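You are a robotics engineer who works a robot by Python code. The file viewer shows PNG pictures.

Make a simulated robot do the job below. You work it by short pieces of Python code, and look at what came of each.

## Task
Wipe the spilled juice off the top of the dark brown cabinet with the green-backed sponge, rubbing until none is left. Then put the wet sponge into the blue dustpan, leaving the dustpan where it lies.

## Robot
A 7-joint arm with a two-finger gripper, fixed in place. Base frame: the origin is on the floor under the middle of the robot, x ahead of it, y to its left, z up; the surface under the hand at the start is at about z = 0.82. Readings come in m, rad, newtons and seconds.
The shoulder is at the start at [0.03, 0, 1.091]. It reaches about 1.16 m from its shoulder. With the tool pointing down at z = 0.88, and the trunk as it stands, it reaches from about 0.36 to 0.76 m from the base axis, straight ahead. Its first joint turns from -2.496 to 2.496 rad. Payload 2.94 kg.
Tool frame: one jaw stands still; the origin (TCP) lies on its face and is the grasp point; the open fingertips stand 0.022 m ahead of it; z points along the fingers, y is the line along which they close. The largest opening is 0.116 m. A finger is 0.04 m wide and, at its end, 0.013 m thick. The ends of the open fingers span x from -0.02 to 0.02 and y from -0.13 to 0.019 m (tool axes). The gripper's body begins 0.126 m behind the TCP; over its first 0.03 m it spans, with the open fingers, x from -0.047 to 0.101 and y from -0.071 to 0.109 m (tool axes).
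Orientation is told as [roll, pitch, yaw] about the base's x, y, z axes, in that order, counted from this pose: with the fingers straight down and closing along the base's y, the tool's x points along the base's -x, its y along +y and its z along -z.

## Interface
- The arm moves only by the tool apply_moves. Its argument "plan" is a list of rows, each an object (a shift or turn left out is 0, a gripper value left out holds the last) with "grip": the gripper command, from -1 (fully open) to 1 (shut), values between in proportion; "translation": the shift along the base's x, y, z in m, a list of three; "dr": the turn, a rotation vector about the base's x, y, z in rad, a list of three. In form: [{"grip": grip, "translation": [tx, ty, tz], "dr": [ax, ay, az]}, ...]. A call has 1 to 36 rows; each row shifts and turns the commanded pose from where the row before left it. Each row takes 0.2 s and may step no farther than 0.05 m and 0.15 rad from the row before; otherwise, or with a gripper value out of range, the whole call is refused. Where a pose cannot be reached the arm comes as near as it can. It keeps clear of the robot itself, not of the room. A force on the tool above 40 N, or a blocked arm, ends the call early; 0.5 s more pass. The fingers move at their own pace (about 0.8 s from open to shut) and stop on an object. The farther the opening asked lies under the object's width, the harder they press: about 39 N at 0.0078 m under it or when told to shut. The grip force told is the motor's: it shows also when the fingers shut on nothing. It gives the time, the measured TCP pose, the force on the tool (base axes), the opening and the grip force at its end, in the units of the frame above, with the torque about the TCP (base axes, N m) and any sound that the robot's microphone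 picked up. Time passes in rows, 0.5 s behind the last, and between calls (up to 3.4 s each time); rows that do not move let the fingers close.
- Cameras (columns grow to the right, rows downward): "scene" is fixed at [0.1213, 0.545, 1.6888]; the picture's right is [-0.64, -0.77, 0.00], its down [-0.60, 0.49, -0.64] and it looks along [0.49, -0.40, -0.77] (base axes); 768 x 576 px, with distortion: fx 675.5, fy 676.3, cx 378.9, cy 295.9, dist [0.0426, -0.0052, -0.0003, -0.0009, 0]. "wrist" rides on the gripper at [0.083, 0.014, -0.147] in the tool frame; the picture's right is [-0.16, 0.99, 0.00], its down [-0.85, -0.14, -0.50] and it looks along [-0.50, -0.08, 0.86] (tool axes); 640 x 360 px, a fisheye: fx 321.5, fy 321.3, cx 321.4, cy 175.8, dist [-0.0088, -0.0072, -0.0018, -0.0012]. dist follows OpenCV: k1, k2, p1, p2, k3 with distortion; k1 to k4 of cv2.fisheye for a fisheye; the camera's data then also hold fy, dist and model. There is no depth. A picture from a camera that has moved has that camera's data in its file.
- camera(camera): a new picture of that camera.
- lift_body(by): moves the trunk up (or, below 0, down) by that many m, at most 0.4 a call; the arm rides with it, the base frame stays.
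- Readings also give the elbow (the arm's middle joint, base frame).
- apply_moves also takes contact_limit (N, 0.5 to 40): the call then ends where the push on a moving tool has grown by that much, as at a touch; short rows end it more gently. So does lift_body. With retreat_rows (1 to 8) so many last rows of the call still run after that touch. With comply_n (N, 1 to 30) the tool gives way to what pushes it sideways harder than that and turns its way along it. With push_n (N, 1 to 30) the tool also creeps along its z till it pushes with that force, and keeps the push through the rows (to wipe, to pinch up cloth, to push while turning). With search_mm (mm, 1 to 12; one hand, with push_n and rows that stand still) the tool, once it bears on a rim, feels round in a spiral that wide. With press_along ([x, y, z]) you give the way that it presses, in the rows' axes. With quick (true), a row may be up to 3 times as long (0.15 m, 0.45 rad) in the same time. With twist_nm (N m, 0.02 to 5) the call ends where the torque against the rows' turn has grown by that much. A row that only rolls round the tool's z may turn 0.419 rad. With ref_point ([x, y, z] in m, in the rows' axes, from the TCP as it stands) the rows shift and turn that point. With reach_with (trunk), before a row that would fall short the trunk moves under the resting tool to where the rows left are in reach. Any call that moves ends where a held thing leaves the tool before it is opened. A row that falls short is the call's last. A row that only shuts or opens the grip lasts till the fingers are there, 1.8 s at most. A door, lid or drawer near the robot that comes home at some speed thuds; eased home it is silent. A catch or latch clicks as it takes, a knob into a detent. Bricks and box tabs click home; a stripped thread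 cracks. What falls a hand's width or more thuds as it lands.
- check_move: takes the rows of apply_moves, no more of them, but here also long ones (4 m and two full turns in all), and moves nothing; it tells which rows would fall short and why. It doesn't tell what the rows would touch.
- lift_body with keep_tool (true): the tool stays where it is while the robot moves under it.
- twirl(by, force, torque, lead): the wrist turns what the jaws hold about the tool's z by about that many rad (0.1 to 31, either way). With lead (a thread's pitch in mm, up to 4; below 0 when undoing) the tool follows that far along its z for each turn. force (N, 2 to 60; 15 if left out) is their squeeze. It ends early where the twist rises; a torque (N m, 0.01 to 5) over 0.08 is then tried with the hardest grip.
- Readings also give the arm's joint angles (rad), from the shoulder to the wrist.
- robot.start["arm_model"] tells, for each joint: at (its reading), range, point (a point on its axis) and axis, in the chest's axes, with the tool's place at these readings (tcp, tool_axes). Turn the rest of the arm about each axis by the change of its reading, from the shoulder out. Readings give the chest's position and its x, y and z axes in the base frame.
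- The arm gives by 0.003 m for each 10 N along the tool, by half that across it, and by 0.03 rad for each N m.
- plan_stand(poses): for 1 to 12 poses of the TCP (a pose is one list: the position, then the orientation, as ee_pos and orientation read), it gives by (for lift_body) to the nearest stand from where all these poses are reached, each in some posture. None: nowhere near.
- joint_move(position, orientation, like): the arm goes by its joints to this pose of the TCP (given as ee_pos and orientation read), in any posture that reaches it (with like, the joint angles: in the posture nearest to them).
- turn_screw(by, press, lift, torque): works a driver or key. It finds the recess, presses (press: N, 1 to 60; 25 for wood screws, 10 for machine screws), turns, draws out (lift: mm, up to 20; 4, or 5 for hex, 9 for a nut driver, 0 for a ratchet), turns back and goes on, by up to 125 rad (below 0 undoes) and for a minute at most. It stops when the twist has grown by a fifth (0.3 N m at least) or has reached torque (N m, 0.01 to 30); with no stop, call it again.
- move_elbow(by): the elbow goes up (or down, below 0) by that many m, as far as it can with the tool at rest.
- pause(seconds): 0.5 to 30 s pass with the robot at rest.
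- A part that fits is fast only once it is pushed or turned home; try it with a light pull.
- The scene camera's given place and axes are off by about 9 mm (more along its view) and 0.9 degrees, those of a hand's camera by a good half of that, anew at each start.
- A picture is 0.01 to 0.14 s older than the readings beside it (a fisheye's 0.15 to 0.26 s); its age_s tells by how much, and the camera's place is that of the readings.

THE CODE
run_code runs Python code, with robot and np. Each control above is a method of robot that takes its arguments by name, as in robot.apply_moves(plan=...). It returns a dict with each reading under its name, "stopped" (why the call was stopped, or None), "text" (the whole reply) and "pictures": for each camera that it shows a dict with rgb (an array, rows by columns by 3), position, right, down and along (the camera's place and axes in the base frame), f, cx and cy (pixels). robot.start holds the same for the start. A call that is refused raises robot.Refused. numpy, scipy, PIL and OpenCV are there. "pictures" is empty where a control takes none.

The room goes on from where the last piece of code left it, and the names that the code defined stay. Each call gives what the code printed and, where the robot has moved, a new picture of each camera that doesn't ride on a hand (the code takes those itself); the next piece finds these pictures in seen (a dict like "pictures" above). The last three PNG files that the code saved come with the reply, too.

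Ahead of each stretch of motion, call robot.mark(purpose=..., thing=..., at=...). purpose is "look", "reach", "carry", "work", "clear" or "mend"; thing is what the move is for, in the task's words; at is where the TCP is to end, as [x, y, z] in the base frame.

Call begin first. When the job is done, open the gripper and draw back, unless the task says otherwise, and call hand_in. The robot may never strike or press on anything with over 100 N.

Request:
begin()

```text
The code runs in /workdir/runs/start0.
time: 0.0
ee_pos: [0.5987, 0.0937, 1.1893]
orientation: [0.001, 0.001, -0.002]
force: [-0.8, 0.1, 0.6]
moment: [-0.01, -0.03, -0.02]
finger_gap: 0.1162
finger_force: 0.1
joint angles: [-0.337, 0.222, 0.12, 0.225, -0.188, 0.522, 0.19]
elbow: [0.3763, 0.0482, 1.5464]
trunk travel left (down, up): [-0.269, 0.221]
chest position: [0.0022, 0.0006, 1.1739]
chest axes: [[1.0, -0.0004, -0.0019], [0.0004, 1.0, -0.0004], [0.0019, 0.0004, 1.0]]
at 0 s; pictures: scene
```

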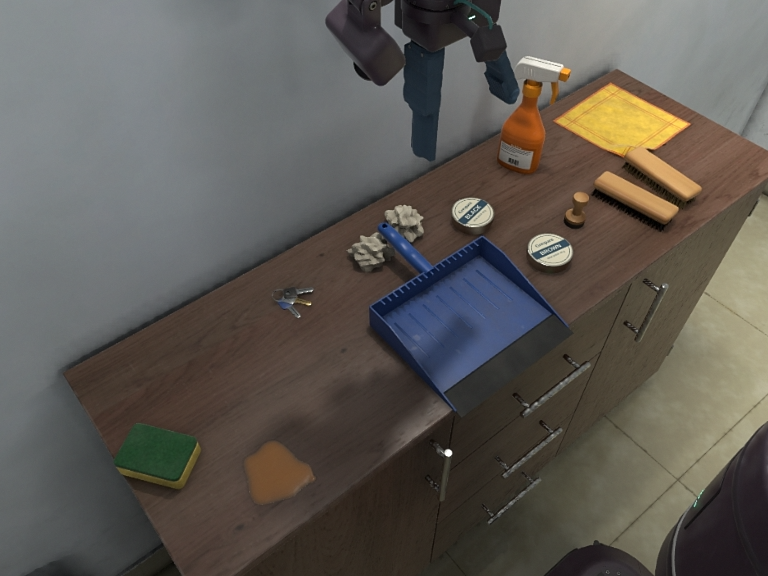

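```python
import cv2, json
from PIL import Image
print({k:(v if k not in('pictures',) else list(v.keys())) for k,v in robot.start.items()})
s=robot.camera(camera='scene'); w=robot.camera(camera='wrist')
S0=s['pictures']['scene']; W0=w['pictures']['wrist']
print({k:v for k,v in S0.items() if k!='rgb'}); print({k:v for k,v in W0.items() if k!='rgb'})
Image.fromarray(S0['rgb']).resize((1536,1152),Image.LANCZOS).save('s.png')
Image.fromarray(W0['rgb']).resize((1280,720),Image.LANCZOS).save('w.png')
```

```text
{'stopped': None, 'text': 'time: 0.0\nee_pos: [0.5987, 0.0937, 1.1893]\norientation: [0.001, 0.001, -0.002]\nforce: [-0.8, 0.1, 0.6]\nmoment: [-0.01, -0.03, -0.02]\nfinger_gap: 0.1162\nfinger_force: 0.1\njoint angles: [-0.337, 0.222, 0.12, 0.225, -0.188, 0.522, 0.19]\nelbow: [0.3763, 0.0482, 1.5464]\ntrunk travel left (down, up): [-0.269, 0.221]\nchest position: [0.0022, 0.0006, 1.1739]\nchest axes: [[1.0, -0.0004, -0.0019], [0.0004, 1.0, -0.0004], [0.0019, 0.0004, 1.0]]', 'time': 0.0, 'ee_pos': [0.5987, 0.0937, 1.1893], 'orientation': [0.001, 0.001, -0.002], 'force': [-0.8, 0.1, 0.6], 'moment': [-0.01, -0.03, -0.02], 'finger_gap': 0.1162, 'finger_force': 0.1, 'joint angles': [-0.337, 0.222, 0.12, 0.225, -0.188, 0.522, 0.19], 'elbow': [0.3763, 0.0482, 1.5464], 'trunk travel left (down, up)': [-0.269, 0.221], 'chest position': [0.0022, 0.0006, 1.1739], 'chest axes': [[1.0, -0.0004, -0.0019], [0.0004, 1.0, -0.0004], [0.0019, 0.0004, 1.0]], 'pictures': ['scene', 'wrist'], 'arm_model': {'at': [-0.33755, 0.22078, 0.12025, 0.2248, -0.18919, 0.5215, 0.18937], 'range': [[-2.46091, 2.46091], [-0.41888, 0.64577], [-0.62832, 0.62832], [-0.29671, 0.64577], [-2.86234, 2.86234], [-0.68068, 0.68068], [-3.00197, 3.00197]], 'point': [[0.0279, -0.0004, -0.084], [0.0691, 0.0141, 0.1293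], [0.1504, 0.034, 0.2366], [0.3753, 0.0501, 0.3742], [0.4423, 0.0629, 0.374], [0.5937, 0.0918, 0.2807], [0.5939, 0.0918, 0.2207]], 'axis': [[0.0019, 0.0004, -1.0], [-0.9935, 2.8307, -0.0009], [1.4904, 0.5227, -1.2269], [-0.7351, 3.8594, 0.7512], [0.9822, 0.1877, -0.0029], [-0.563, 2.9467, -0.0006], [0.0032, 0.0004, -1.0]], 'slides': [False, False, False, False, False, False, False], 'tcp': [0.5945, 0.0919, 0.0177], 'tool_axes': [[-1.0, 0.0006, -0.0032], [0.0006, 1.0, 0.0004], [0.0032, 0.0004, -1.0]]}}
{'position': array([0.1213, 0.545 , 1.6888]), 'right': array([-0.6359, -0.7718,  0.    ]), 'down': array([-0.5954,  0.4906, -0.6362]), 'along': array([ 0.491 , -0.4046, -0.7715]), 'f': 675.5, 'cx': 378.9, 'cy': 295.9, 'fy': 676.3, 'dist': array([ 0.0426, -0.0052, -0.0003, -0.0009,  0.    ]), 'model': 'radial', 'age_s': 0.11}
{'position': array([0.5169, 0.1077, 1.335 ]), 'right': array([ 1.659e-01,  9.861e-01, -2.000e-04]), 'down': array([ 0.8525, -0.1433,  0.5027]), 'along': array([ 0.4956, -0.0836, -0.8645]), 'f': 321.5, 'cx': 321.4, 'cy': 175.8, 'fy': 321.3, 'dist': array([-0.0088, -0.0072, -0.0018, -0.0012]), 'model': 'fisheye', 'age_s': 0.213}
at 0 s; pictures: s.png, w.png
```

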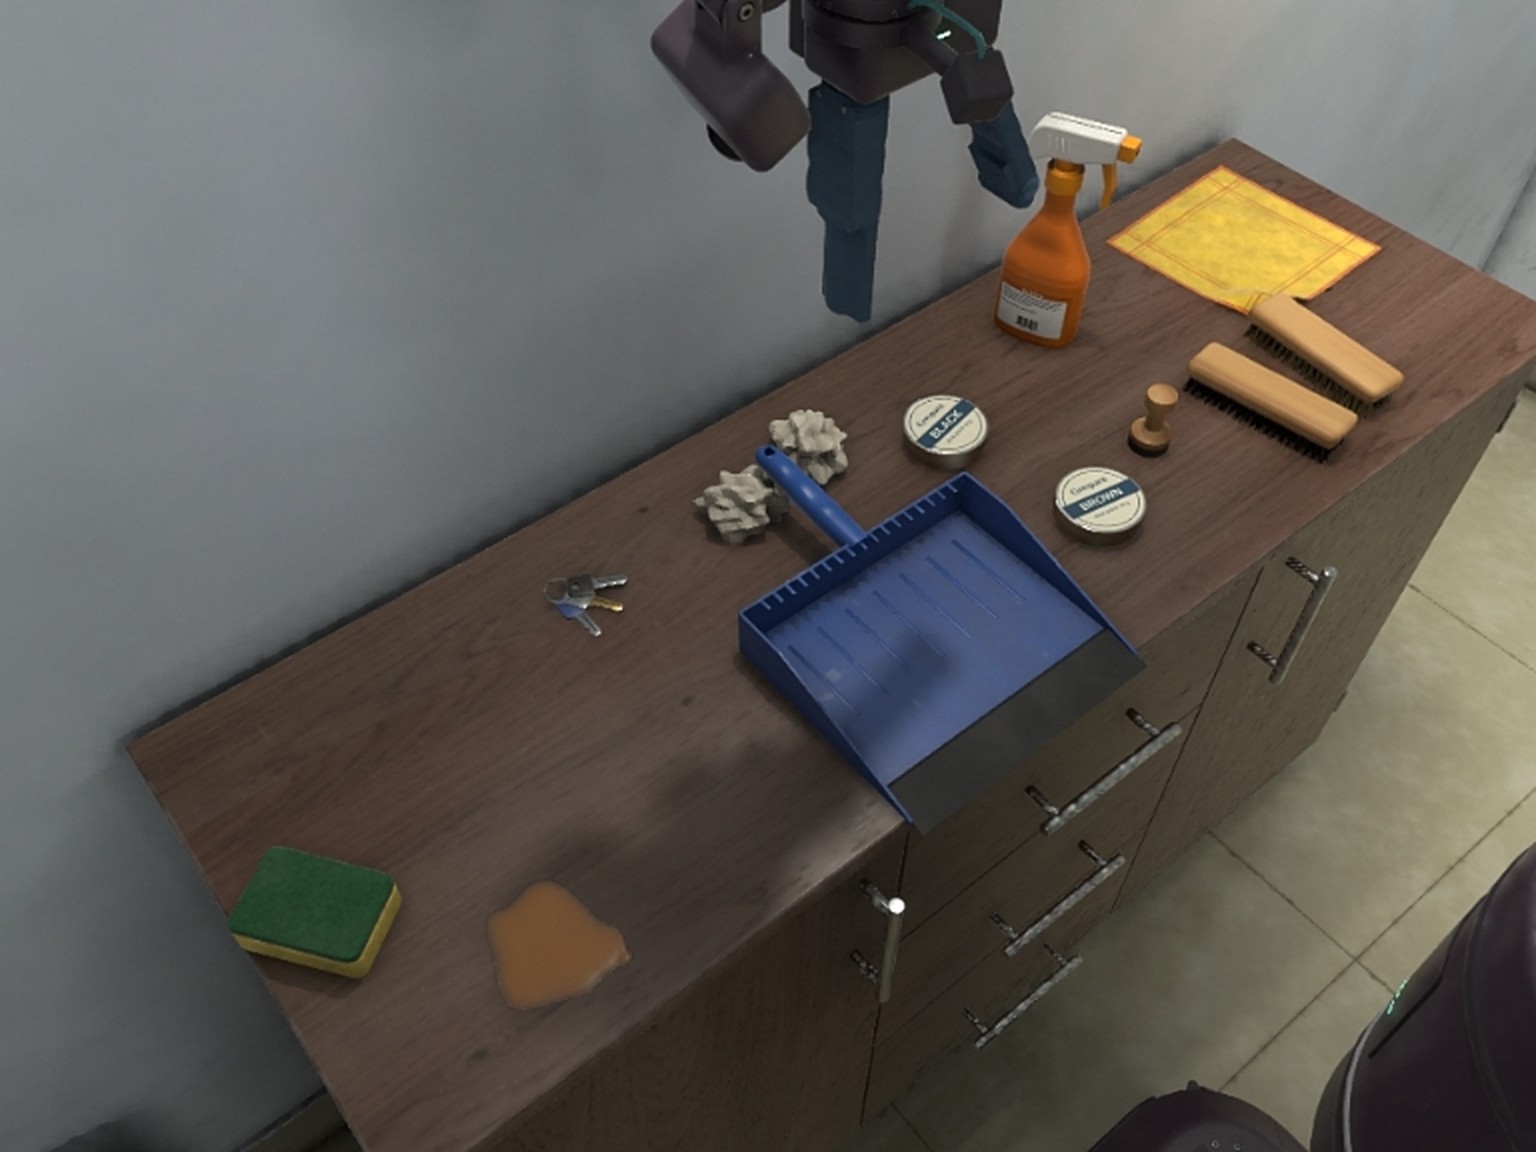

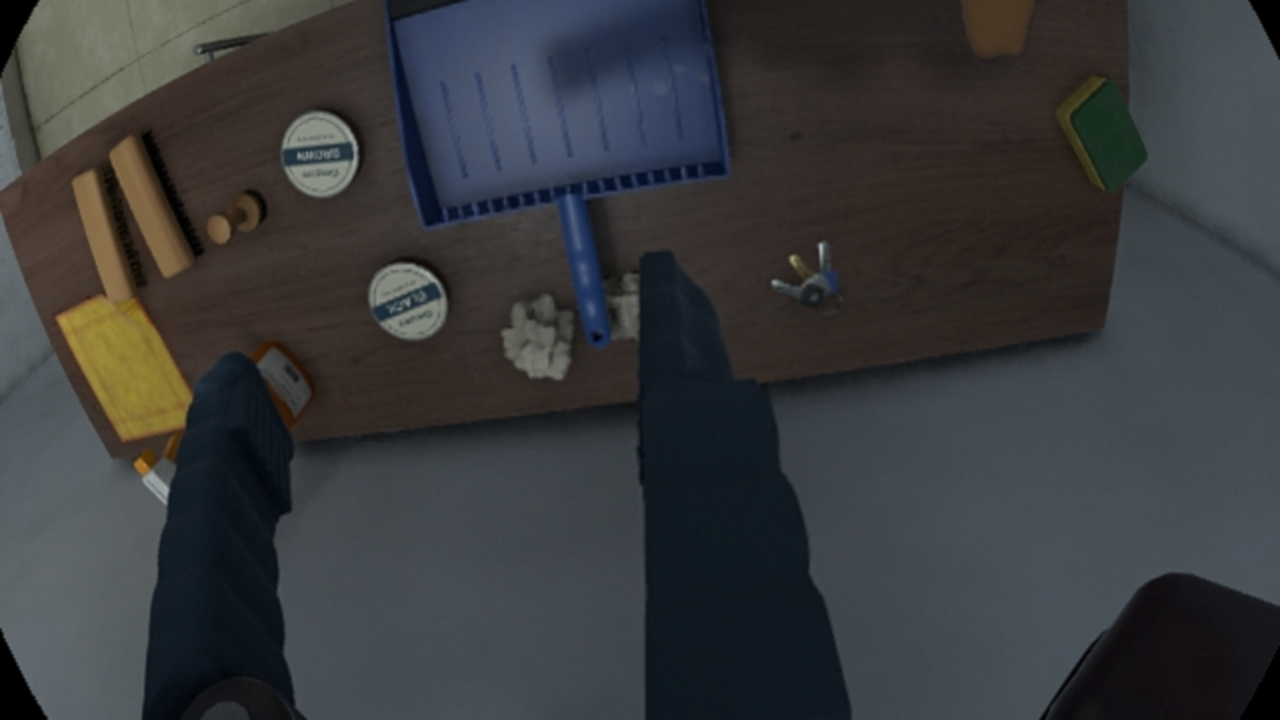

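```python
def ray(c,u,v):
    K=np.array([[c['f'],0,c['cx']],[0,c['fy'],c['cy']],[0,0,1.]])
    p=np.array([[[u,v]]],float)
    if c['model']=='fisheye': n=cv2.fisheye.undistortPoints(p,K,np.array(c['dist'],float))[0,0]
    else: n=cv2.undistortPoints(p,K,np.array(c['dist'],float))[0,0]
    d=n[0]*np.array(c['right'])+n[1]*np.array(c['down'])+np.array(c['along'])
    return np.array(c['position']),d/np.linalg.norm(d)
def onz(c,u,v,z):
    o,d=ray(c,u,v); return o+d*(z-o[2])/d[2]
def proj(c,P):
    P=np.atleast_2d(np.array(P,float))-c['position']
    Q=np.stack([P@c['right'],P@c['down'],P@c['along']],1)
    K=np.array([[c['f'],0,c['cx']],[0,c['fy'],c['cy']],[0,0,1.]])
    if c['model']=='fisheye': return cv2.fisheye.projectPoints(Q[None],np.zeros(3),np.zeros(3),K,np.array(c['dist'],float))[0][0]
    return cv2.projectPoints(Q,np.zeros(3),np.zeros(3),K,np.array(c['dist'],float))[0][:,0]
def tri(*obs):
    A=np.zeros((3,3));b=np.zeros(3);rs=[]
    for c,u,v in obs:
        o,d=ray(c,u,v);M=np.eye(3)-np.outer(d,d);A+=M;b+=M@o;rs.append((o,M))
    p=np.linalg.solve(A,b)
    return p.round(4),[round(float(np.linalg.norm(M@(p-o))),4) for o,M in rs]
def crop(c,x0,y0,x1,y1,k,name,g=1.0):
    a=np.clip(c['rgb'][y0:y1,x0:x1].astype(float)*g,0,255).astype(np.uint8)
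    Image.fromarray(a).resize(((x1-x0)*k,(y1-y0)*k),Image.BICUBIC).save(name)
def ortho(c,z,x0,x1,y0,y1,res=0.001):
    xs=np.arange(x1,x0,-res);ys=np.arange(y1,y0,-res)
    X,Y=np.meshgrid(xs,ys,indexing='ij')
    uv=proj(c,np.stack([X.ravel(),Y.ravel(),np.full(X.size,z)],1)).reshape(X.shape+(2,)).astype(np.float32)
    return cv2.remap(c['rgb'],uv[...,0],uv[...,1],cv2.INTER_CUBIC)
def h(x): return (x+.5)/2-.5
for n,a,b in [('corner',(127,746),(1104,328)),('knot',(686,701),(796,135)),('farcorner',(1233,138),(112,458)),('key',(598,633),(823,243)),('pan back L',(742,612),(729,175)),('panback R',(966,473),(425,227)),('brown',(1100,499),(320,154))]:
    print(n,tri((S0,h(a[0]),h(a[1])),(W0,h(b[0]),h(b[1]))),onz(S0,h(a[0]),h(a[1]),0.82).round(3))
crop(S0,100,405,220,505,9,'a.png',1.4); crop(W0,510,20,600,110,10,'b.png',2)
Image.fromarray(ortho(S0,0.82,0.3,0.95,-0.3,0.75)).save('c.png')
```

```text
corner (array([0.8542, 0.5531, 0.8327]), [0.0029, 0.0029]) [0.861 0.553 0.82 ]
knot (array([0.6238, 0.2093, 0.8314]), [0.0052, 0.0052]) [0.625 0.203 0.82 ]
farcorner (array([ 0.9345, -0.9106,  0.7115]), [0.0031, 0.0031]) [ 0.847 -0.754  0.82 ]
key (array([0.7178, 0.2245, 0.8368]), [0.0048, 0.0048]) [0.724 0.217 0.82 ]
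pan back L (array([0.6349, 0.146 , 0.8813]), [0.0068, 0.0068]) [0.667 0.113 0.82 ]
panback R (array([ 0.6348, -0.093 ,  0.8741]), [0.009, 0.009]) [ 0.663 -0.143  0.82 ]
brown (array([ 0.5609, -0.1894,  0.8335]), [0.0089, 0.0089]) [ 0.565 -0.211  0.82 ]
at 0 s; pictures: a.png, b.png, c.png
```

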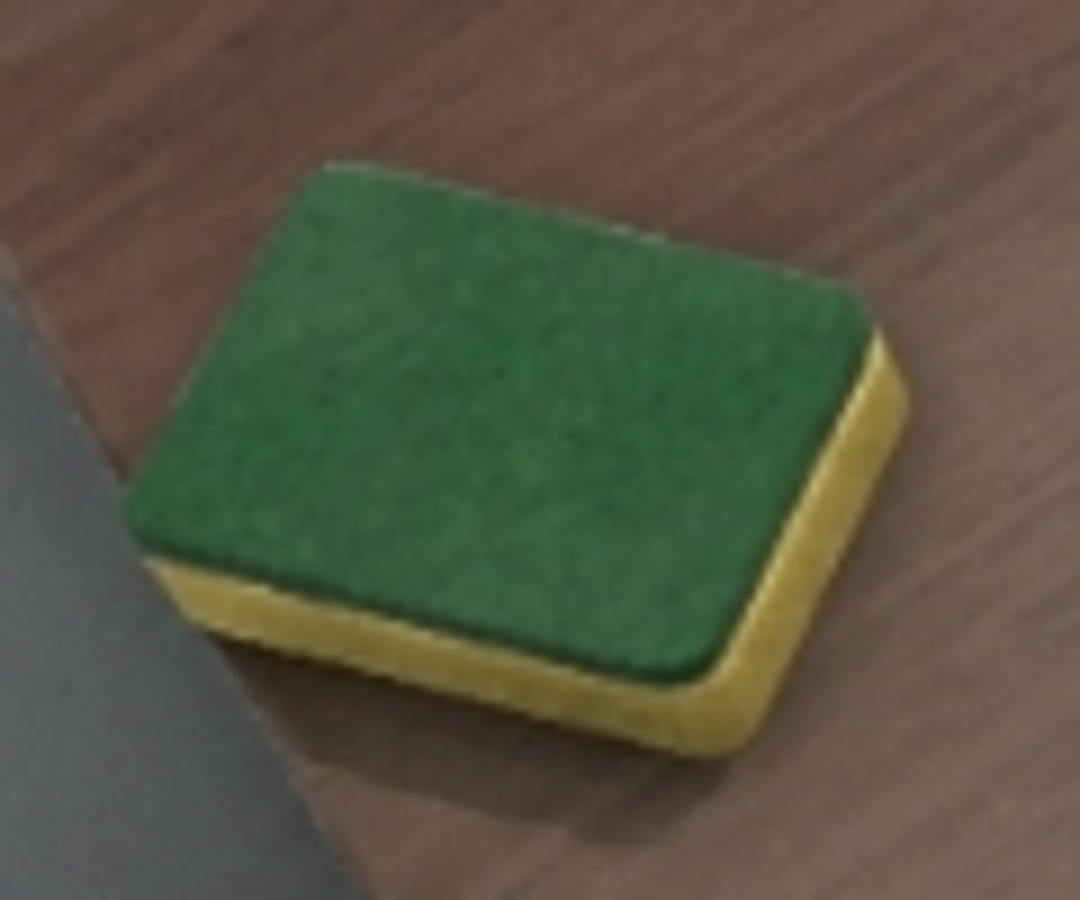

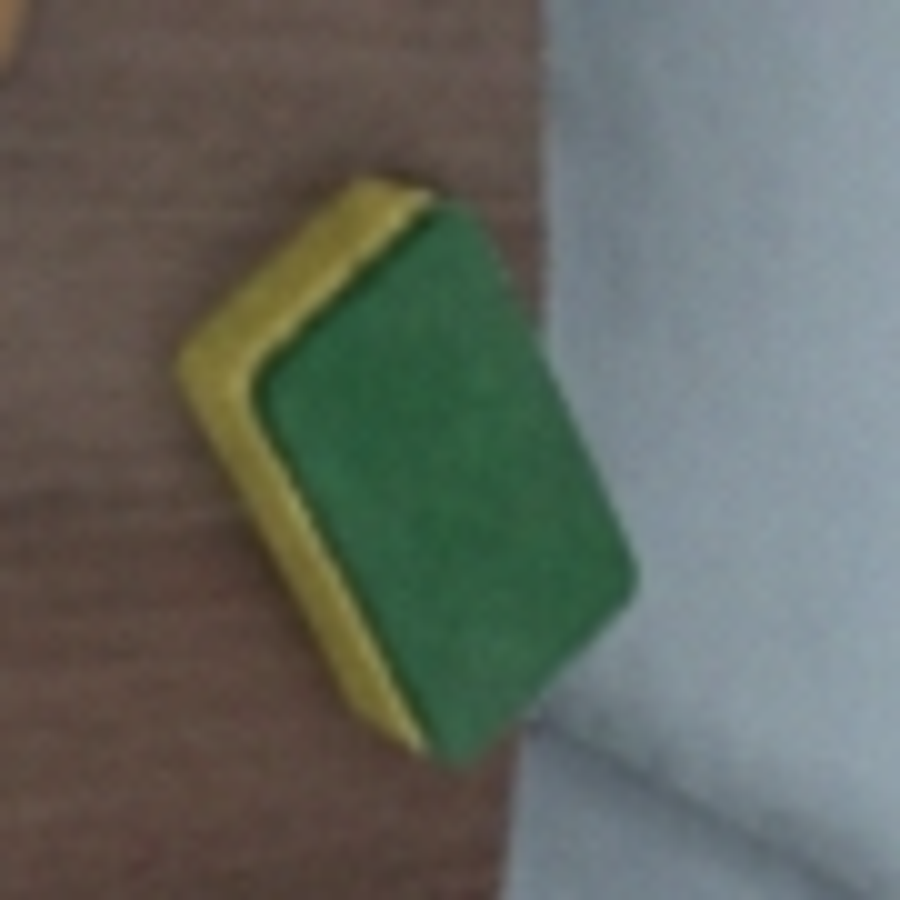

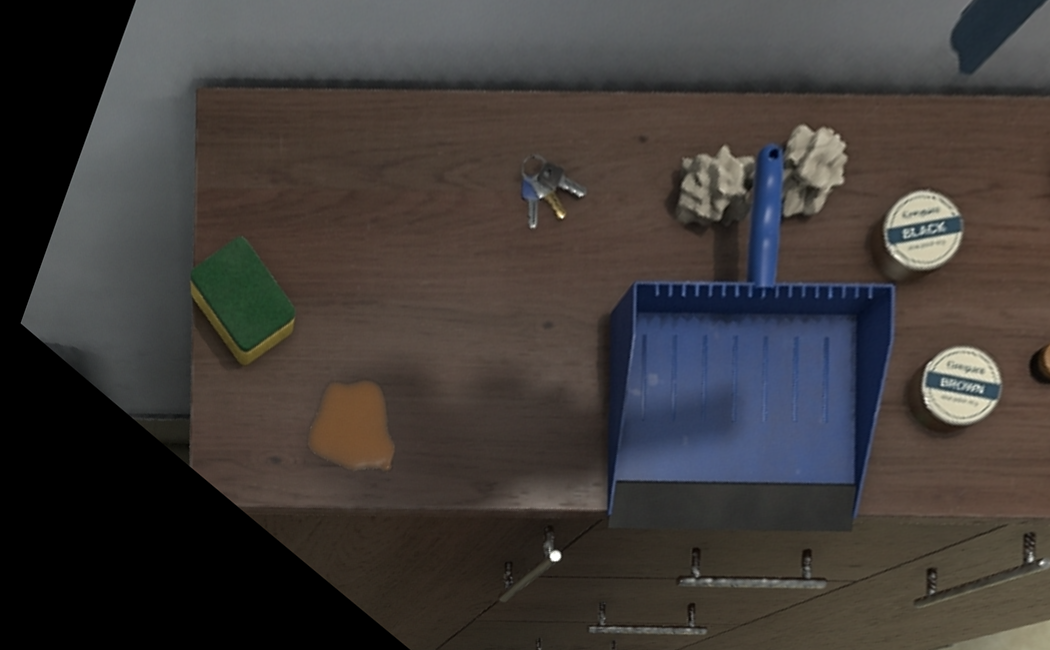

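```python
def sc(x,y,x0=100,y0=405,k=9): return (x0+(x+.5)/k-.5,y0+(y+.5)/k-.5)
cs=[(320,150),(885,295),(700,680),(115,525)]
cw=[(450,790),(255,385),(455,180),(648,585)]
for a,b in zip(cs,cw):
    print(tri((S0,*sc(*a)),(W0,*sc(*b,510,20,10))),onz(S0,*sc(*a),0.852).round(4),onz(W0,*sc(*b,510,20,10),0.852).round(4))
P=np.array([onz(S0,*sc(*a),0.852) for a in cs]);print(P.mean(0))
for i in range(4):
    d=P[(i+1)%4]-P[i];print(np.linalg.norm(d),np.degrees(np.arctan2(d[1],d[0])))
for z in (0.825,0.82,0.815): print(onz(S0,*sc(735,772),z),onz(S0,*sc(918,395),z))
for uv in [(1130,182),(1275,268)]:
    o,d=ray(W0,h(uv[0]),h(uv[1])); print('wall corner',o+d*(0.87-o[0])/d[0])
for yaw in (0.6,0.6-np.pi):
    sg=1 if yaw>0 else -1
    n=np.array([-np.sin(yaw),np.cos(yaw)])
    t=np.array([0.635,0.508])+n*0.04
    try: print(robot.plan_stand(poses=[[*t,0.85,0,0,yaw],[*t,0.97,0,0,yaw],[0.5,0.43,0.85,0,0,yaw],[0.55,0.05,0.86,0,0,yaw-0.6],[0.55,0.05,1.0,0,0,yaw-.6]])['text'])
    except Exception as e: print(e)
print(robot.check_move(plan=[{'translation':[0.012,0.447,-0.2],'dr':[0,0,0.6]},{'translation':[0,0,-0.14]}])['text'])
```

```text
(array([0.6943, 0.5106, 0.8594]), [0.0038, 0.0038]) [0.695  0.5093 0.852 ] [0.701  0.5197 0.852 ]
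(array([0.6176, 0.4572, 0.8592]), [0.0035, 0.0035]) [0.618  0.4554 0.852 ] [0.6224 0.465  0.852 ]
(array([0.581 , 0.5078, 0.8569]), [0.0026, 0.0026]) [0.5809 0.5066 0.852 ] [0.584  0.5139 0.852 ]
(array([0.6559, 0.5612, 0.8598]), [0.0032, 0.0032]) [0.6572 0.5604 0.852 ] [0.6613 0.5713 0.852 ]
[0.63778994 0.50790219 0.852     ]
0.09397546000305873 -144.96850538919955
0.06327793607747617 125.93732158514638
0.09337373965012566 35.17432007515697
0.06352300085042159 -53.52306247423174
[0.5795959  0.50835442 0.825     ] [0.61580085 0.45710105 0.825     ]
[0.58224869 0.5081423  0.82      ] [0.61866321 0.45659226 0.82      ]
[0.58490148 0.50793018 0.815     ] [0.62152556 0.45608347 0.815     ]
wall corner [0.87       1.02113627 0.32881904]
wall corner [0.87       1.02748916 0.74236596]
by: None
by: None
would fall short: row 1, 2 (row 1: joint 6 at its end (1 is at the shoulder); short by 0.115 m and 0.14 rad; no clear posture reaches the last pose from here; it does with the tool turned by [0.262, -0.052, 0.0] rad about the base axes; with reach_with the robot looks for a place from which the rows are in reach)
at 0 s; pictures: scene
```

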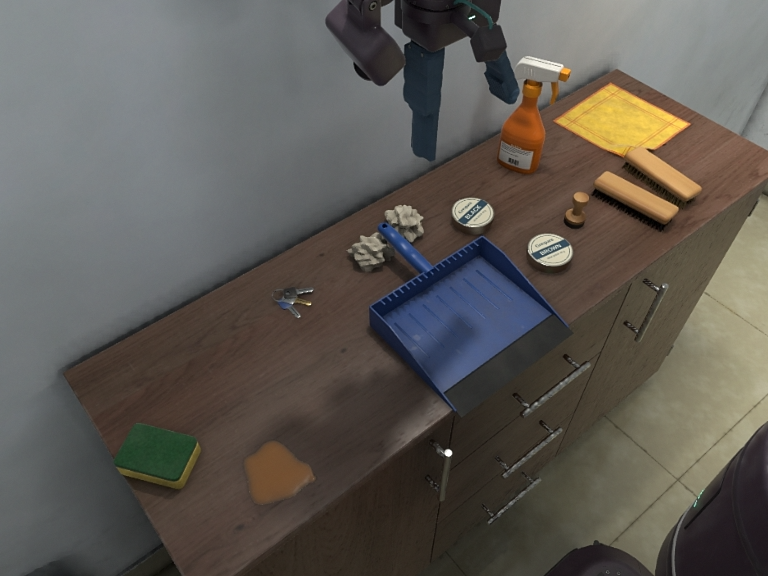

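```python
from scipy.spatial.transform import Rotation as Rot
print('mov tip',tri((S0,h(1025),h(204)),(W0,h(238),h(353))))
print('fix tip',tri((S0,h(862),h(321)),(W0,h(657),h(253))))
crop(S0,310,0,550,180,5,'a.png',1.8)
def pose(c,yaw,lean,z,off=0.034):
    n=np.array([-np.sin(yaw),np.cos(yaw)]);t=np.array(c)+n*off
    return [float(t[0]),float(t[1]),z,0,-lean,yaw]
yaw=np.radians(35.5)
for lean in (0.05,0.1,0.15,0.2,0.25,0.3):
    a=robot.plan_stand(poses=[pose((0.638,0.51),yaw,lean,0.85)])['text']
    b=robot.plan_stand(poses=[pose((0.638,0.51),yaw,lean,0.85),pose((0.625,0.50),yaw,lean,0.92)])['text']
    c=robot.plan_stand(poses=[pose((0.638,0.51),yaw,lean,0.85),pose((0.625,0.50),yaw,lean,0.92),pose((0.47,0.35),yaw,lean,0.85),pose((0.55,0.02),0,lean,0.85),pose((0.55,0.02),0,lean,0.98)])['text']
    print(lean,a,b,c)
```

```text
mov tip (array([ 0.5832, -0.0462,  1.1799]), [0.007, 0.007])
fix tip (array([0.574 , 0.0985, 1.1758]), [0.0051, 0.0051])
0.05 by: None by: None by: None
0.1 by: None by: None by: None
0.15 by: None by: None by: None
0.2 by: None by: None by: None
0.25 by: 0.0 by: 0.0 by: 0.0
0.3 by: 0.0 by: 0.0 by: 0.0
at 0 s; pictures: scene, a.png
```

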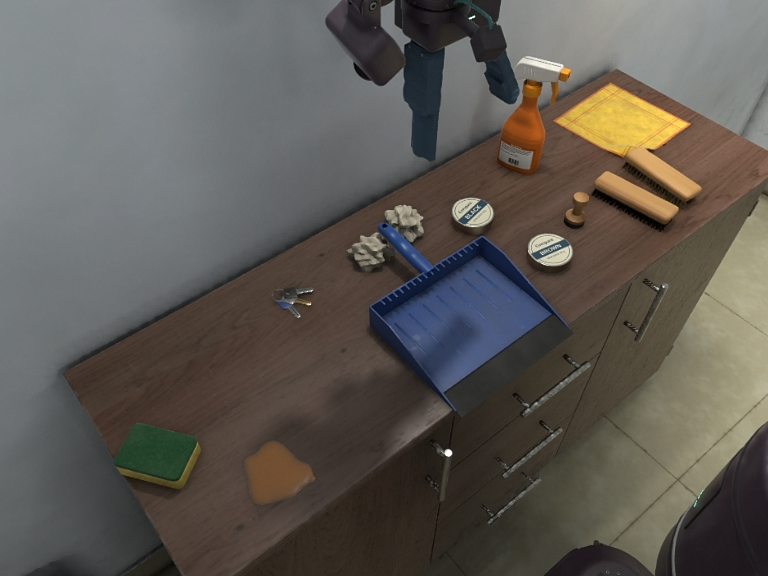

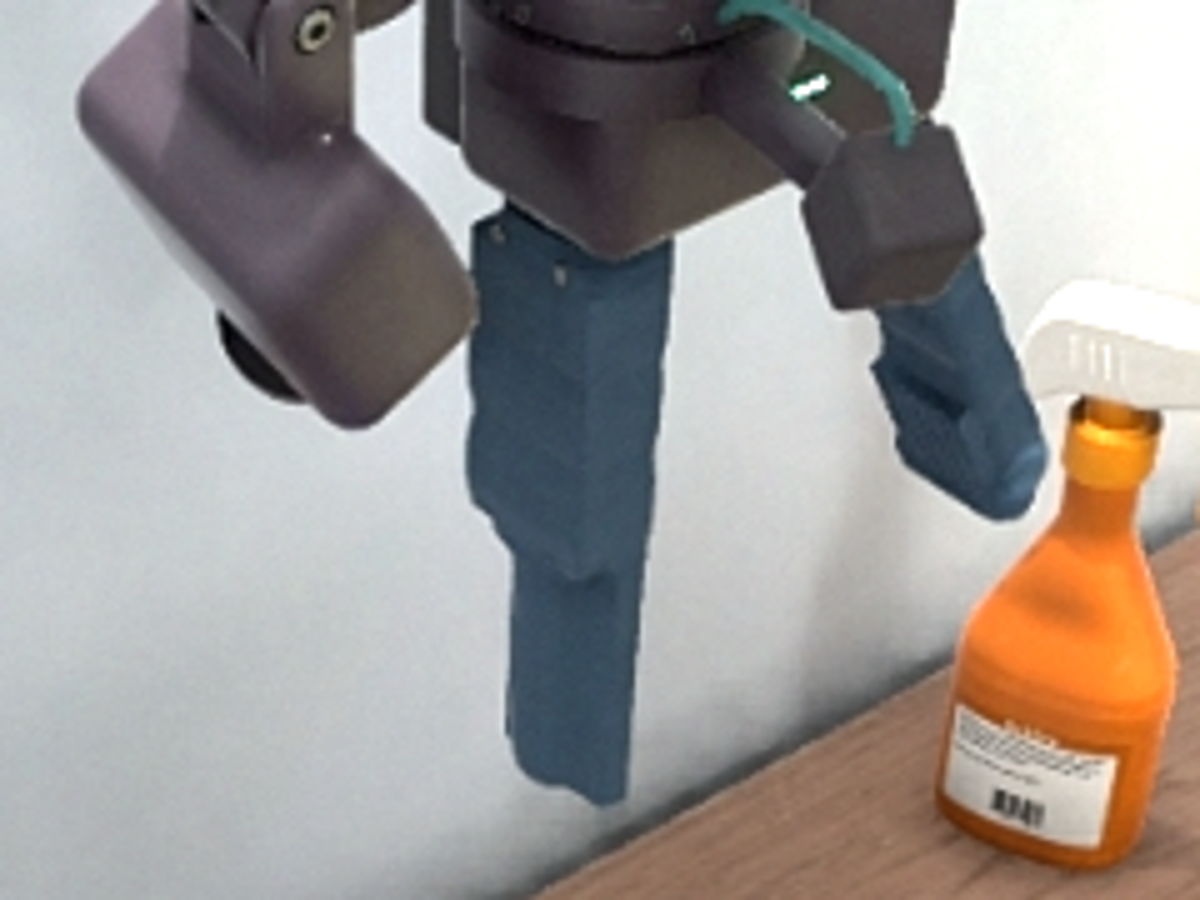

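```python
def Rm(o): return Rot.from_euler('xyz',o)
B0=np.diag([-1.,1,-1])
def axes(o): return Rm(o).as_matrix()@B0
last=robot.start
def rows_to(p0,o0,p1,o1,g0=None,g1=None,step=0.04,n=None,ease=True):
    p0=np.array(p0,float);p1=np.array(p1,float)
    rv=(Rm(o1)*Rm(o0).inv()).as_rotvec();d=p1-p0
    if n is None: n=max(2,int(np.ceil(1.3*max(np.linalg.norm(d)/step,np.linalg.norm(rv)/0.11))))
    t=(np.arange(n)+.5)/n
    w=np.minimum(1,np.minimum(t,1-t)*4+0.1) if ease else np.ones(n);w/=w.sum();cw=np.cumsum(w)
    out=[]
    for i in range(n):
        r={'translation':(d*w[i]).tolist(),'dr':(rv*w[i]).tolist()}
        if g1 is not None: r['grip']=float(np.clip(g0+(g1-g0)*cw[i],-1,1))
        out.append(r)
    return out
def do(plan,**k):
    global last
    last=robot.apply_moves(plan=plan,**k);print(last['text']);return last
lean=0.27;yaw=np.radians(35.5)
O=[0,-lean,yaw];A=axes(O)
tipc=np.array([0.638,0.510,0.835])+A[:,1]*0.038
G=tipc-A[:,2]*0.022
PRE=G-A[:,2]*0.065
print(G,PRE)
plan=rows_to(last['ee_pos'],last['orientation'],PRE,O,-1,-0.5)
print(len(plan),robot.check_move(plan=plan+rows_to(PRE,O,G,O))['text'])
```

```text
[0.61115598 0.53752877 0.85620296] [0.59704122 0.52746081 0.91884807]
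17 every row is in reach
at 0 s; pictures: scene
```

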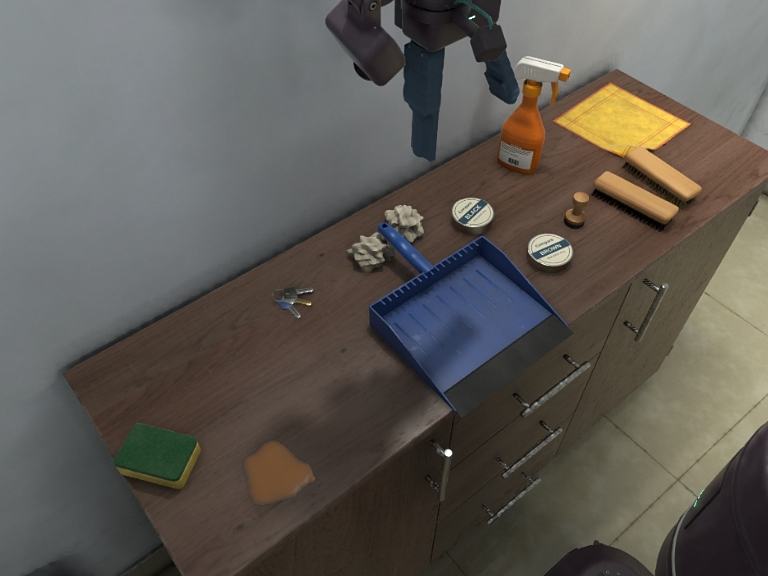

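```python
def shot(cam,n=1):
    ps=[robot.camera(camera=cam)['pictures'][cam] for _ in range(n)]
    c=dict(ps[-1]);c['rgb']=np.mean([p['rgb'] for p in ps],0).round().astype(np.uint8);return c
SB=shot('scene',3)
robot.mark(purpose='reach',thing='green-backed sponge',at=G.tolist())
do(plan)
W1=shot('wrist');S1=shot('scene')
crop(W1,0,0,640,360,2,'w.png',1.5);crop(S1,0,300,330,576,4,'s.png',1.4)
```

```text
time: 4.6
ee_pos: [0.5973, 0.5257, 0.9217]
orientation: [0.001, -0.27, 0.623]
force: [-0.7, 0.9, -0.7]
moment: [0.01, 0.04, -0.02]
finger_gap: 0.0867
finger_force: 0.0
joint angles: [-0.646, 0.449, -0.084, 0.136, -0.016, 0.328, 0.201]
elbow: [0.3838, 0.3312, 1.3141]
joints allow a turn about the tool's z of: [2.967, -3.316]
trunk travel left (down, up): [-0.269, 0.221]
chest position: [0.0025, 0.002, 1.1739]
chest axes: [[1.0, 0.0, -0.0019], [0.0, 1.0, -0.002], [0.0019, 0.002, 1.0]]
at 5 s; pictures: scene, w.png, s.png
```

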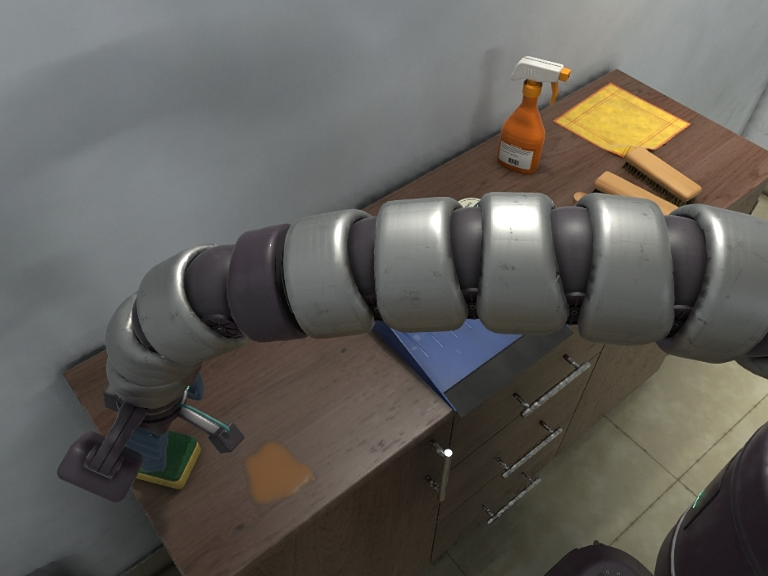

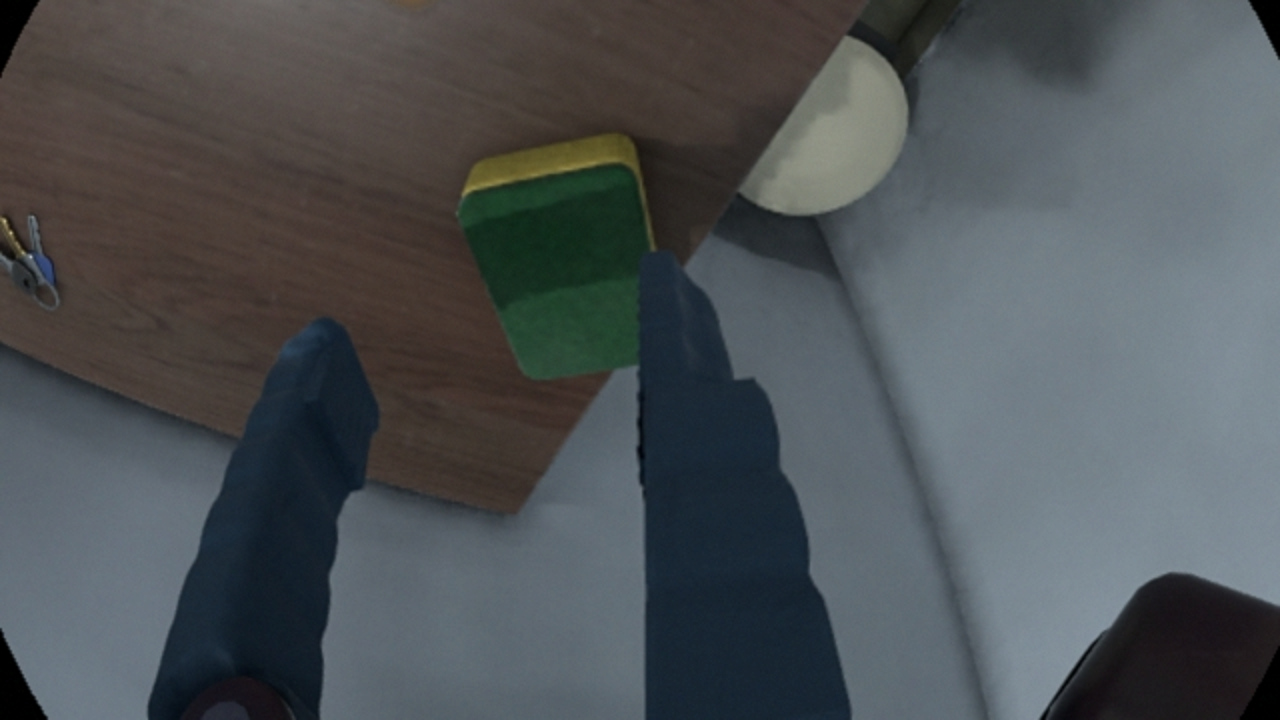

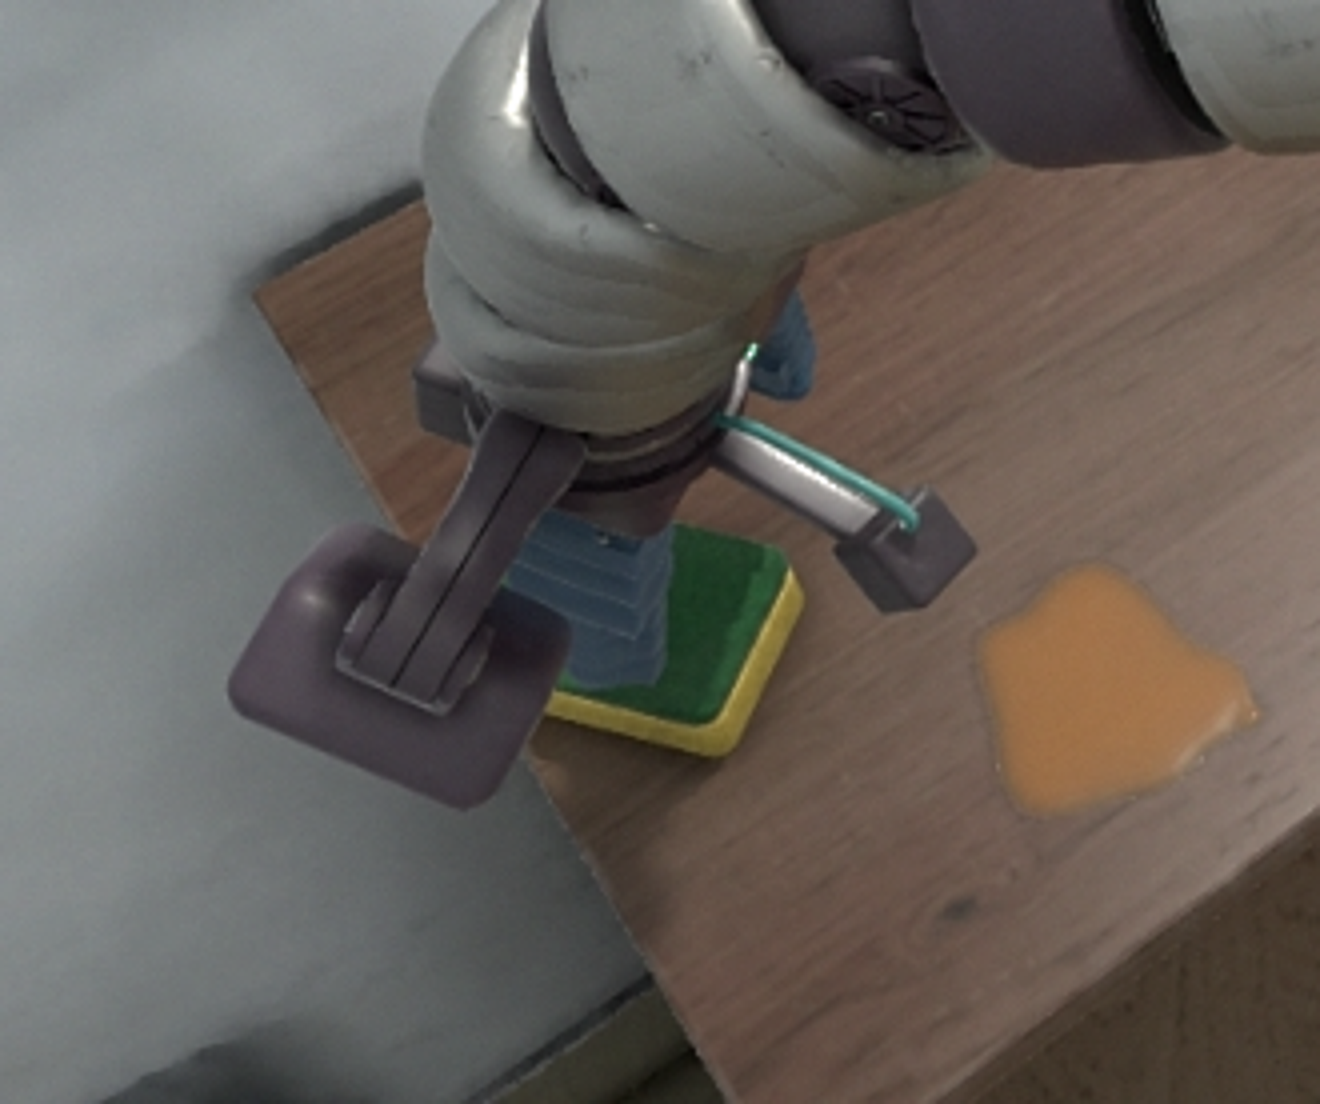

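```python
W1=shot('wrist',3)
crop(W1,215,55,355,205,7,'a.png',1.8)
ims=[ortho(c,0.823,0.42,0.9,0.1,0.6,0.001) for c in (SB,W0,W1)]
ims=[np.clip(i*g,0,255).astype(np.uint8) for i,g in zip(ims,(1.5,2.,2.))]
Image.fromarray(np.hstack(ims)).save('b.png')
print('corner',tri((W1,h(516),h(514)),(W0,h(1104),h(328))),tri((W1,h(516),h(514)),(S0,h(127),h(746))))
print('key',tri((W1,h(32),h(214)),(W0,h(823),h(242))),tri((W1,h(32),h(214)),(S0,h(598),h(634))))
print('mov tip',tri((W1,h(328),h(319)),(S1,*sc(798,398,0,300,4))))
p=tri((W1,h(328),h(319)),(S1,*sc(798,398,0,300,4)))[0]
A1=axes(last['orientation']);T1=np.array(last['ee_pos'])
print('tool',A1.T@(p-T1))
def toolplane(c,rd,u,v,x=0.02):
    A=axes(rd['orientation']);T=np.array(rd['ee_pos']);o,d=ray(c,u,v);o=A.T@(o-T);d=A.T@d
    return (o+d*(x-o[0])/d[0]).round(4)
R1=last
for x in (0.02,0.017):
  print('fix',toolplane(W1,last,h(642),h(256),x),toolplane(W1,last,h(672),h(253),x),toolplane(W1,last,h(640),h(480),x))
  print('mov',[toolplane(W1,last,h(a),h(b),x) for a,b in [(328,319),(346,330),(378,410),(365,485)]])
  print('mov0',[toolplane(W0,robot.start,h(a),h(b),x) for a,b in [(236,353),(254,364),(292,440),(290,512)]])
```

```text
corner (array([0.8669, 0.5673, 0.8188]), [0.0003, 0.0003]) (array([0.8452, 0.5566, 0.8345]), [0.0049, 0.0049])
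key (array([0.7267, 0.2299, 0.8217]), [0.0011, 0.0011]) (array([0.7365, 0.2138, 0.8068]), [0.0038, 0.0038])
mov tip (array([0.6303, 0.4369, 0.9126]), [0.0042, 0.0042])
tool [ 0.02653325 -0.091374    0.00200741]
fix [0.02   0.0022 0.0178] [0.02   0.0105 0.0166] [ 0.02    0.002  -0.0733]
mov [array([ 0.02  , -0.0948,  0.0127]), array([ 0.02  , -0.0829,  0.0018]), array([ 0.02  , -0.0543, -0.043 ]), array([ 0.02  , -0.0479, -0.0677])]
mov0 [array([ 0.02  , -0.1197, -0.0038]), array([ 0.02  , -0.1056, -0.0137]), array([ 0.02  , -0.0698, -0.0532]), array([ 0.02  , -0.0586, -0.0756])]
fix [0.017  0.0016 0.0254] [0.017  0.0103 0.0242] [ 0.017   0.0015 -0.0699]
mov [array([ 0.017 , -0.0998,  0.0202]), array([ 0.017 , -0.0874,  0.0087]), array([ 0.017 , -0.0575, -0.0382]), array([ 0.017 , -0.0507, -0.064 ])]
mov0 [array([ 0.017 , -0.1262,  0.0031]), array([ 0.017 , -0.1114, -0.0074]), array([ 0.017 , -0.0738, -0.0487]), array([ 0.017 , -0.0622, -0.0722])]
at 5 s; pictures: a.png, b.png
```

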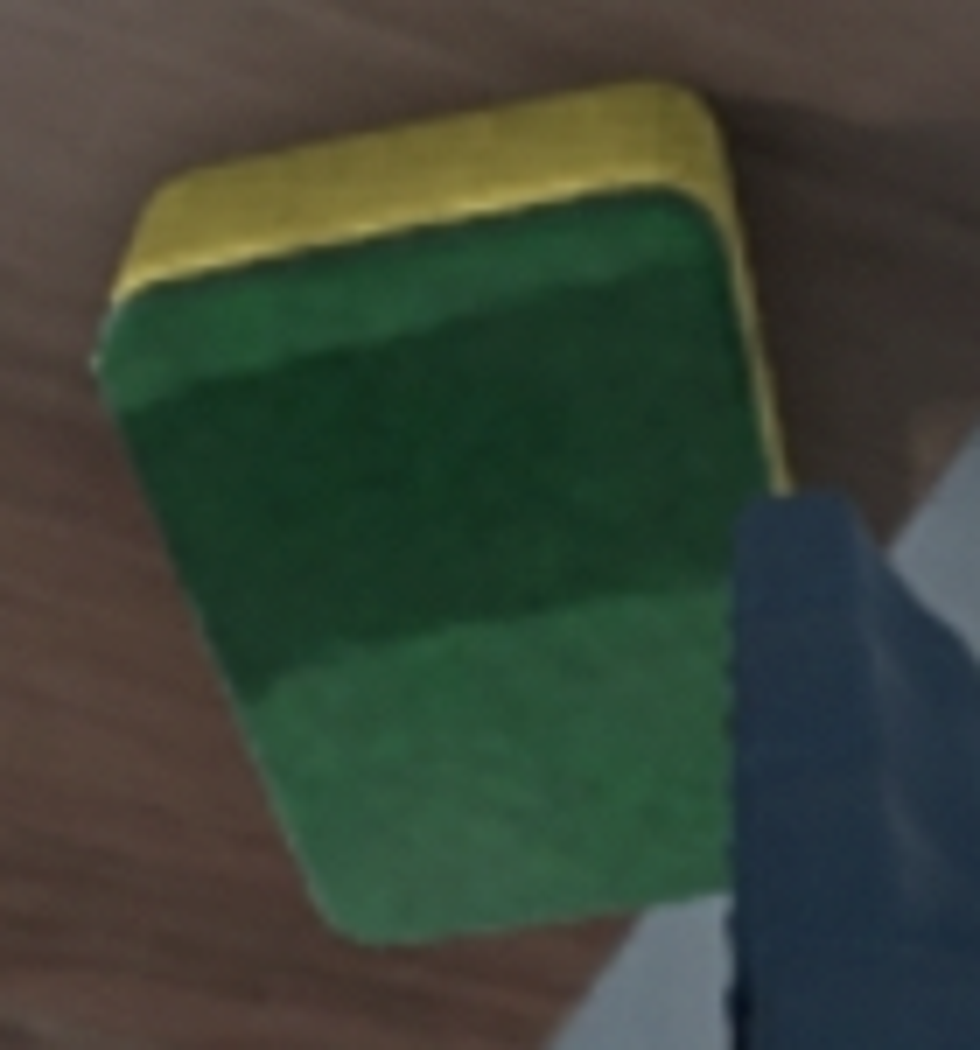

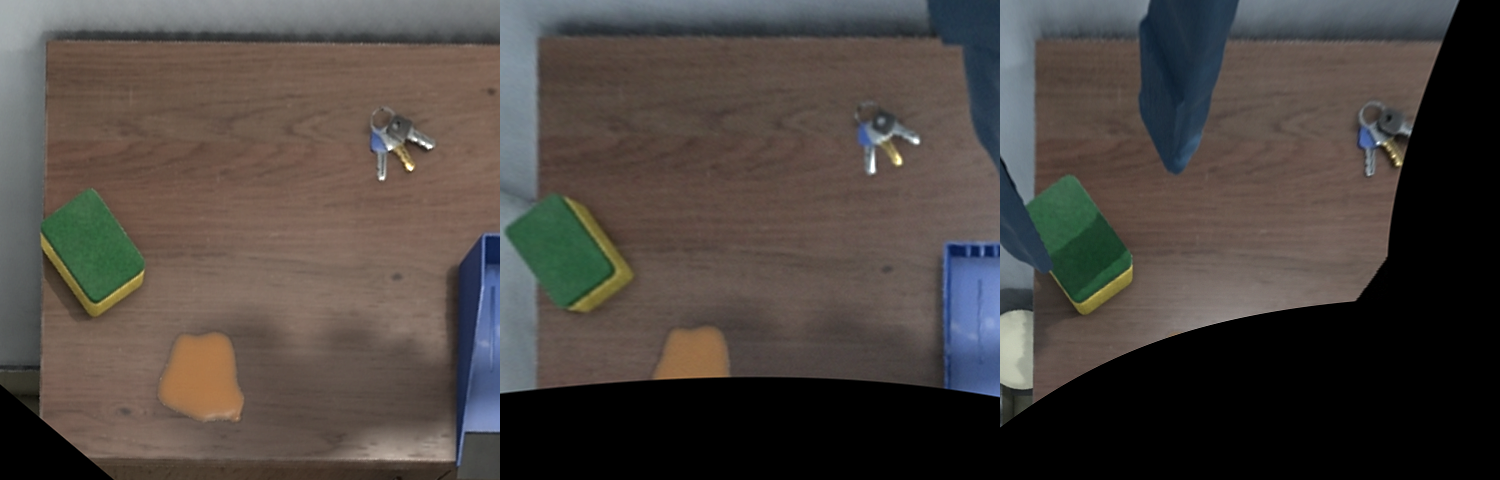

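```python
def w1(x,y): return sc(x,y,215,55,7)
u=np.array([np.cos(yaw),np.sin(yaw),0]);n=np.array([-np.sin(yaw),np.cos(yaw),0])
def un(p): return np.array([p@u,p@n,p[2]]).round(4)
print('tcp',un(T1),'tipc',un(tipc))
print('A',tri((W1,*w1(340,955)),(W0,*sc(450,790,510,20,10))),'B',tri((W1,*w1(85,330)),(W0,*sc(262,385,510,20,10))),'C',tri((W1,*w1(708,195)),(W0,*sc(455,183,510,20,10))))
for zt,zb in ((0.85,0.821),(0.853,0.824)):
    print(zt)
    for nm,q,z in [('L side top',(120,425),zt),('L side top2',(310,885),zt),('far',(400,944),zt),('far2',(720,892),zt),('R top',(722,270),zt),('R top2',(762,480),zt),('near top',(160,305),zt),('near top2',(640,205),zt),('near bot',(200,172),zb),('near bot2',(630,82),zb),('R bot',(724,150),zb),('R bot2',(790,480),zb)]:
        print(nm,un(onz(W1,*w1(*q),z)))
print([toolplane(W1,last,h(a),h(b),-0.02) for a,b in [(378,410),(365,485)]],[toolplane(W1,last,h(a),h(b),0.02) for a,b in [(326,345),(306,405)]])
crop(W1,60,140,220,360,5,'a.png',3)
```

```text
tcp [0.7915 0.0811 0.9217] tipc [0.8156 0.0827 0.835 ]
A (array([0.7021, 0.5224, 0.8485]), [0.0003, 0.0003]) B (array([0.622 , 0.4666, 0.8513]), [0.0006, 0.0006]) C (array([0.5852, 0.5182, 0.8468]), [0.0001, 0.0001])
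0.85
L side top [0.7894 0.0181 0.85  ]
L side top2 [0.8597 0.0182 0.85  ]
far [0.8724 0.0263 0.85  ]
far2 [0.8711 0.0676 0.85  ]
R top [0.784  0.0822 0.85  ]
R top2 [0.8101 0.0821 0.85  ]
near top [0.7763 0.0268 0.85  ]
near top2 [0.7753 0.0757 0.85  ]
near bot [0.7767 0.0262 0.821 ]
near bot2 [0.7759 0.0746 0.821 ]
R bot [0.786  0.0831 0.821 ]
R bot2 [0.8319 0.0837 0.821 ]
0.853
L side top [0.7875 0.0193 0.853 ]
L side top2 [0.8568 0.0194 0.853 ]
far [0.8693 0.0273 0.853 ]
far2 [0.868 0.068 0.853]
R top [0.7822 0.0824 0.853 ]
R top2 [0.8079 0.0823 0.853 ]
near top [0.7747 0.0278 0.853 ]
near top2 [0.7736 0.076  0.853 ]
near bot [0.7752 0.0272 0.824 ]
near bot2 [0.7744 0.0749 0.824 ]
R bot [0.7844 0.0833 0.824 ]
R bot2 [0.8297 0.0838 0.824 ]
[array([-0.02  , -0.0963,  0.0214]), array([-0.02  , -0.0858, -0.0186])] [array([ 0.02  , -0.0863, -0.0058]), array([ 0.02  , -0.0771, -0.0367])]
at 5 s; pictures: a.png
```

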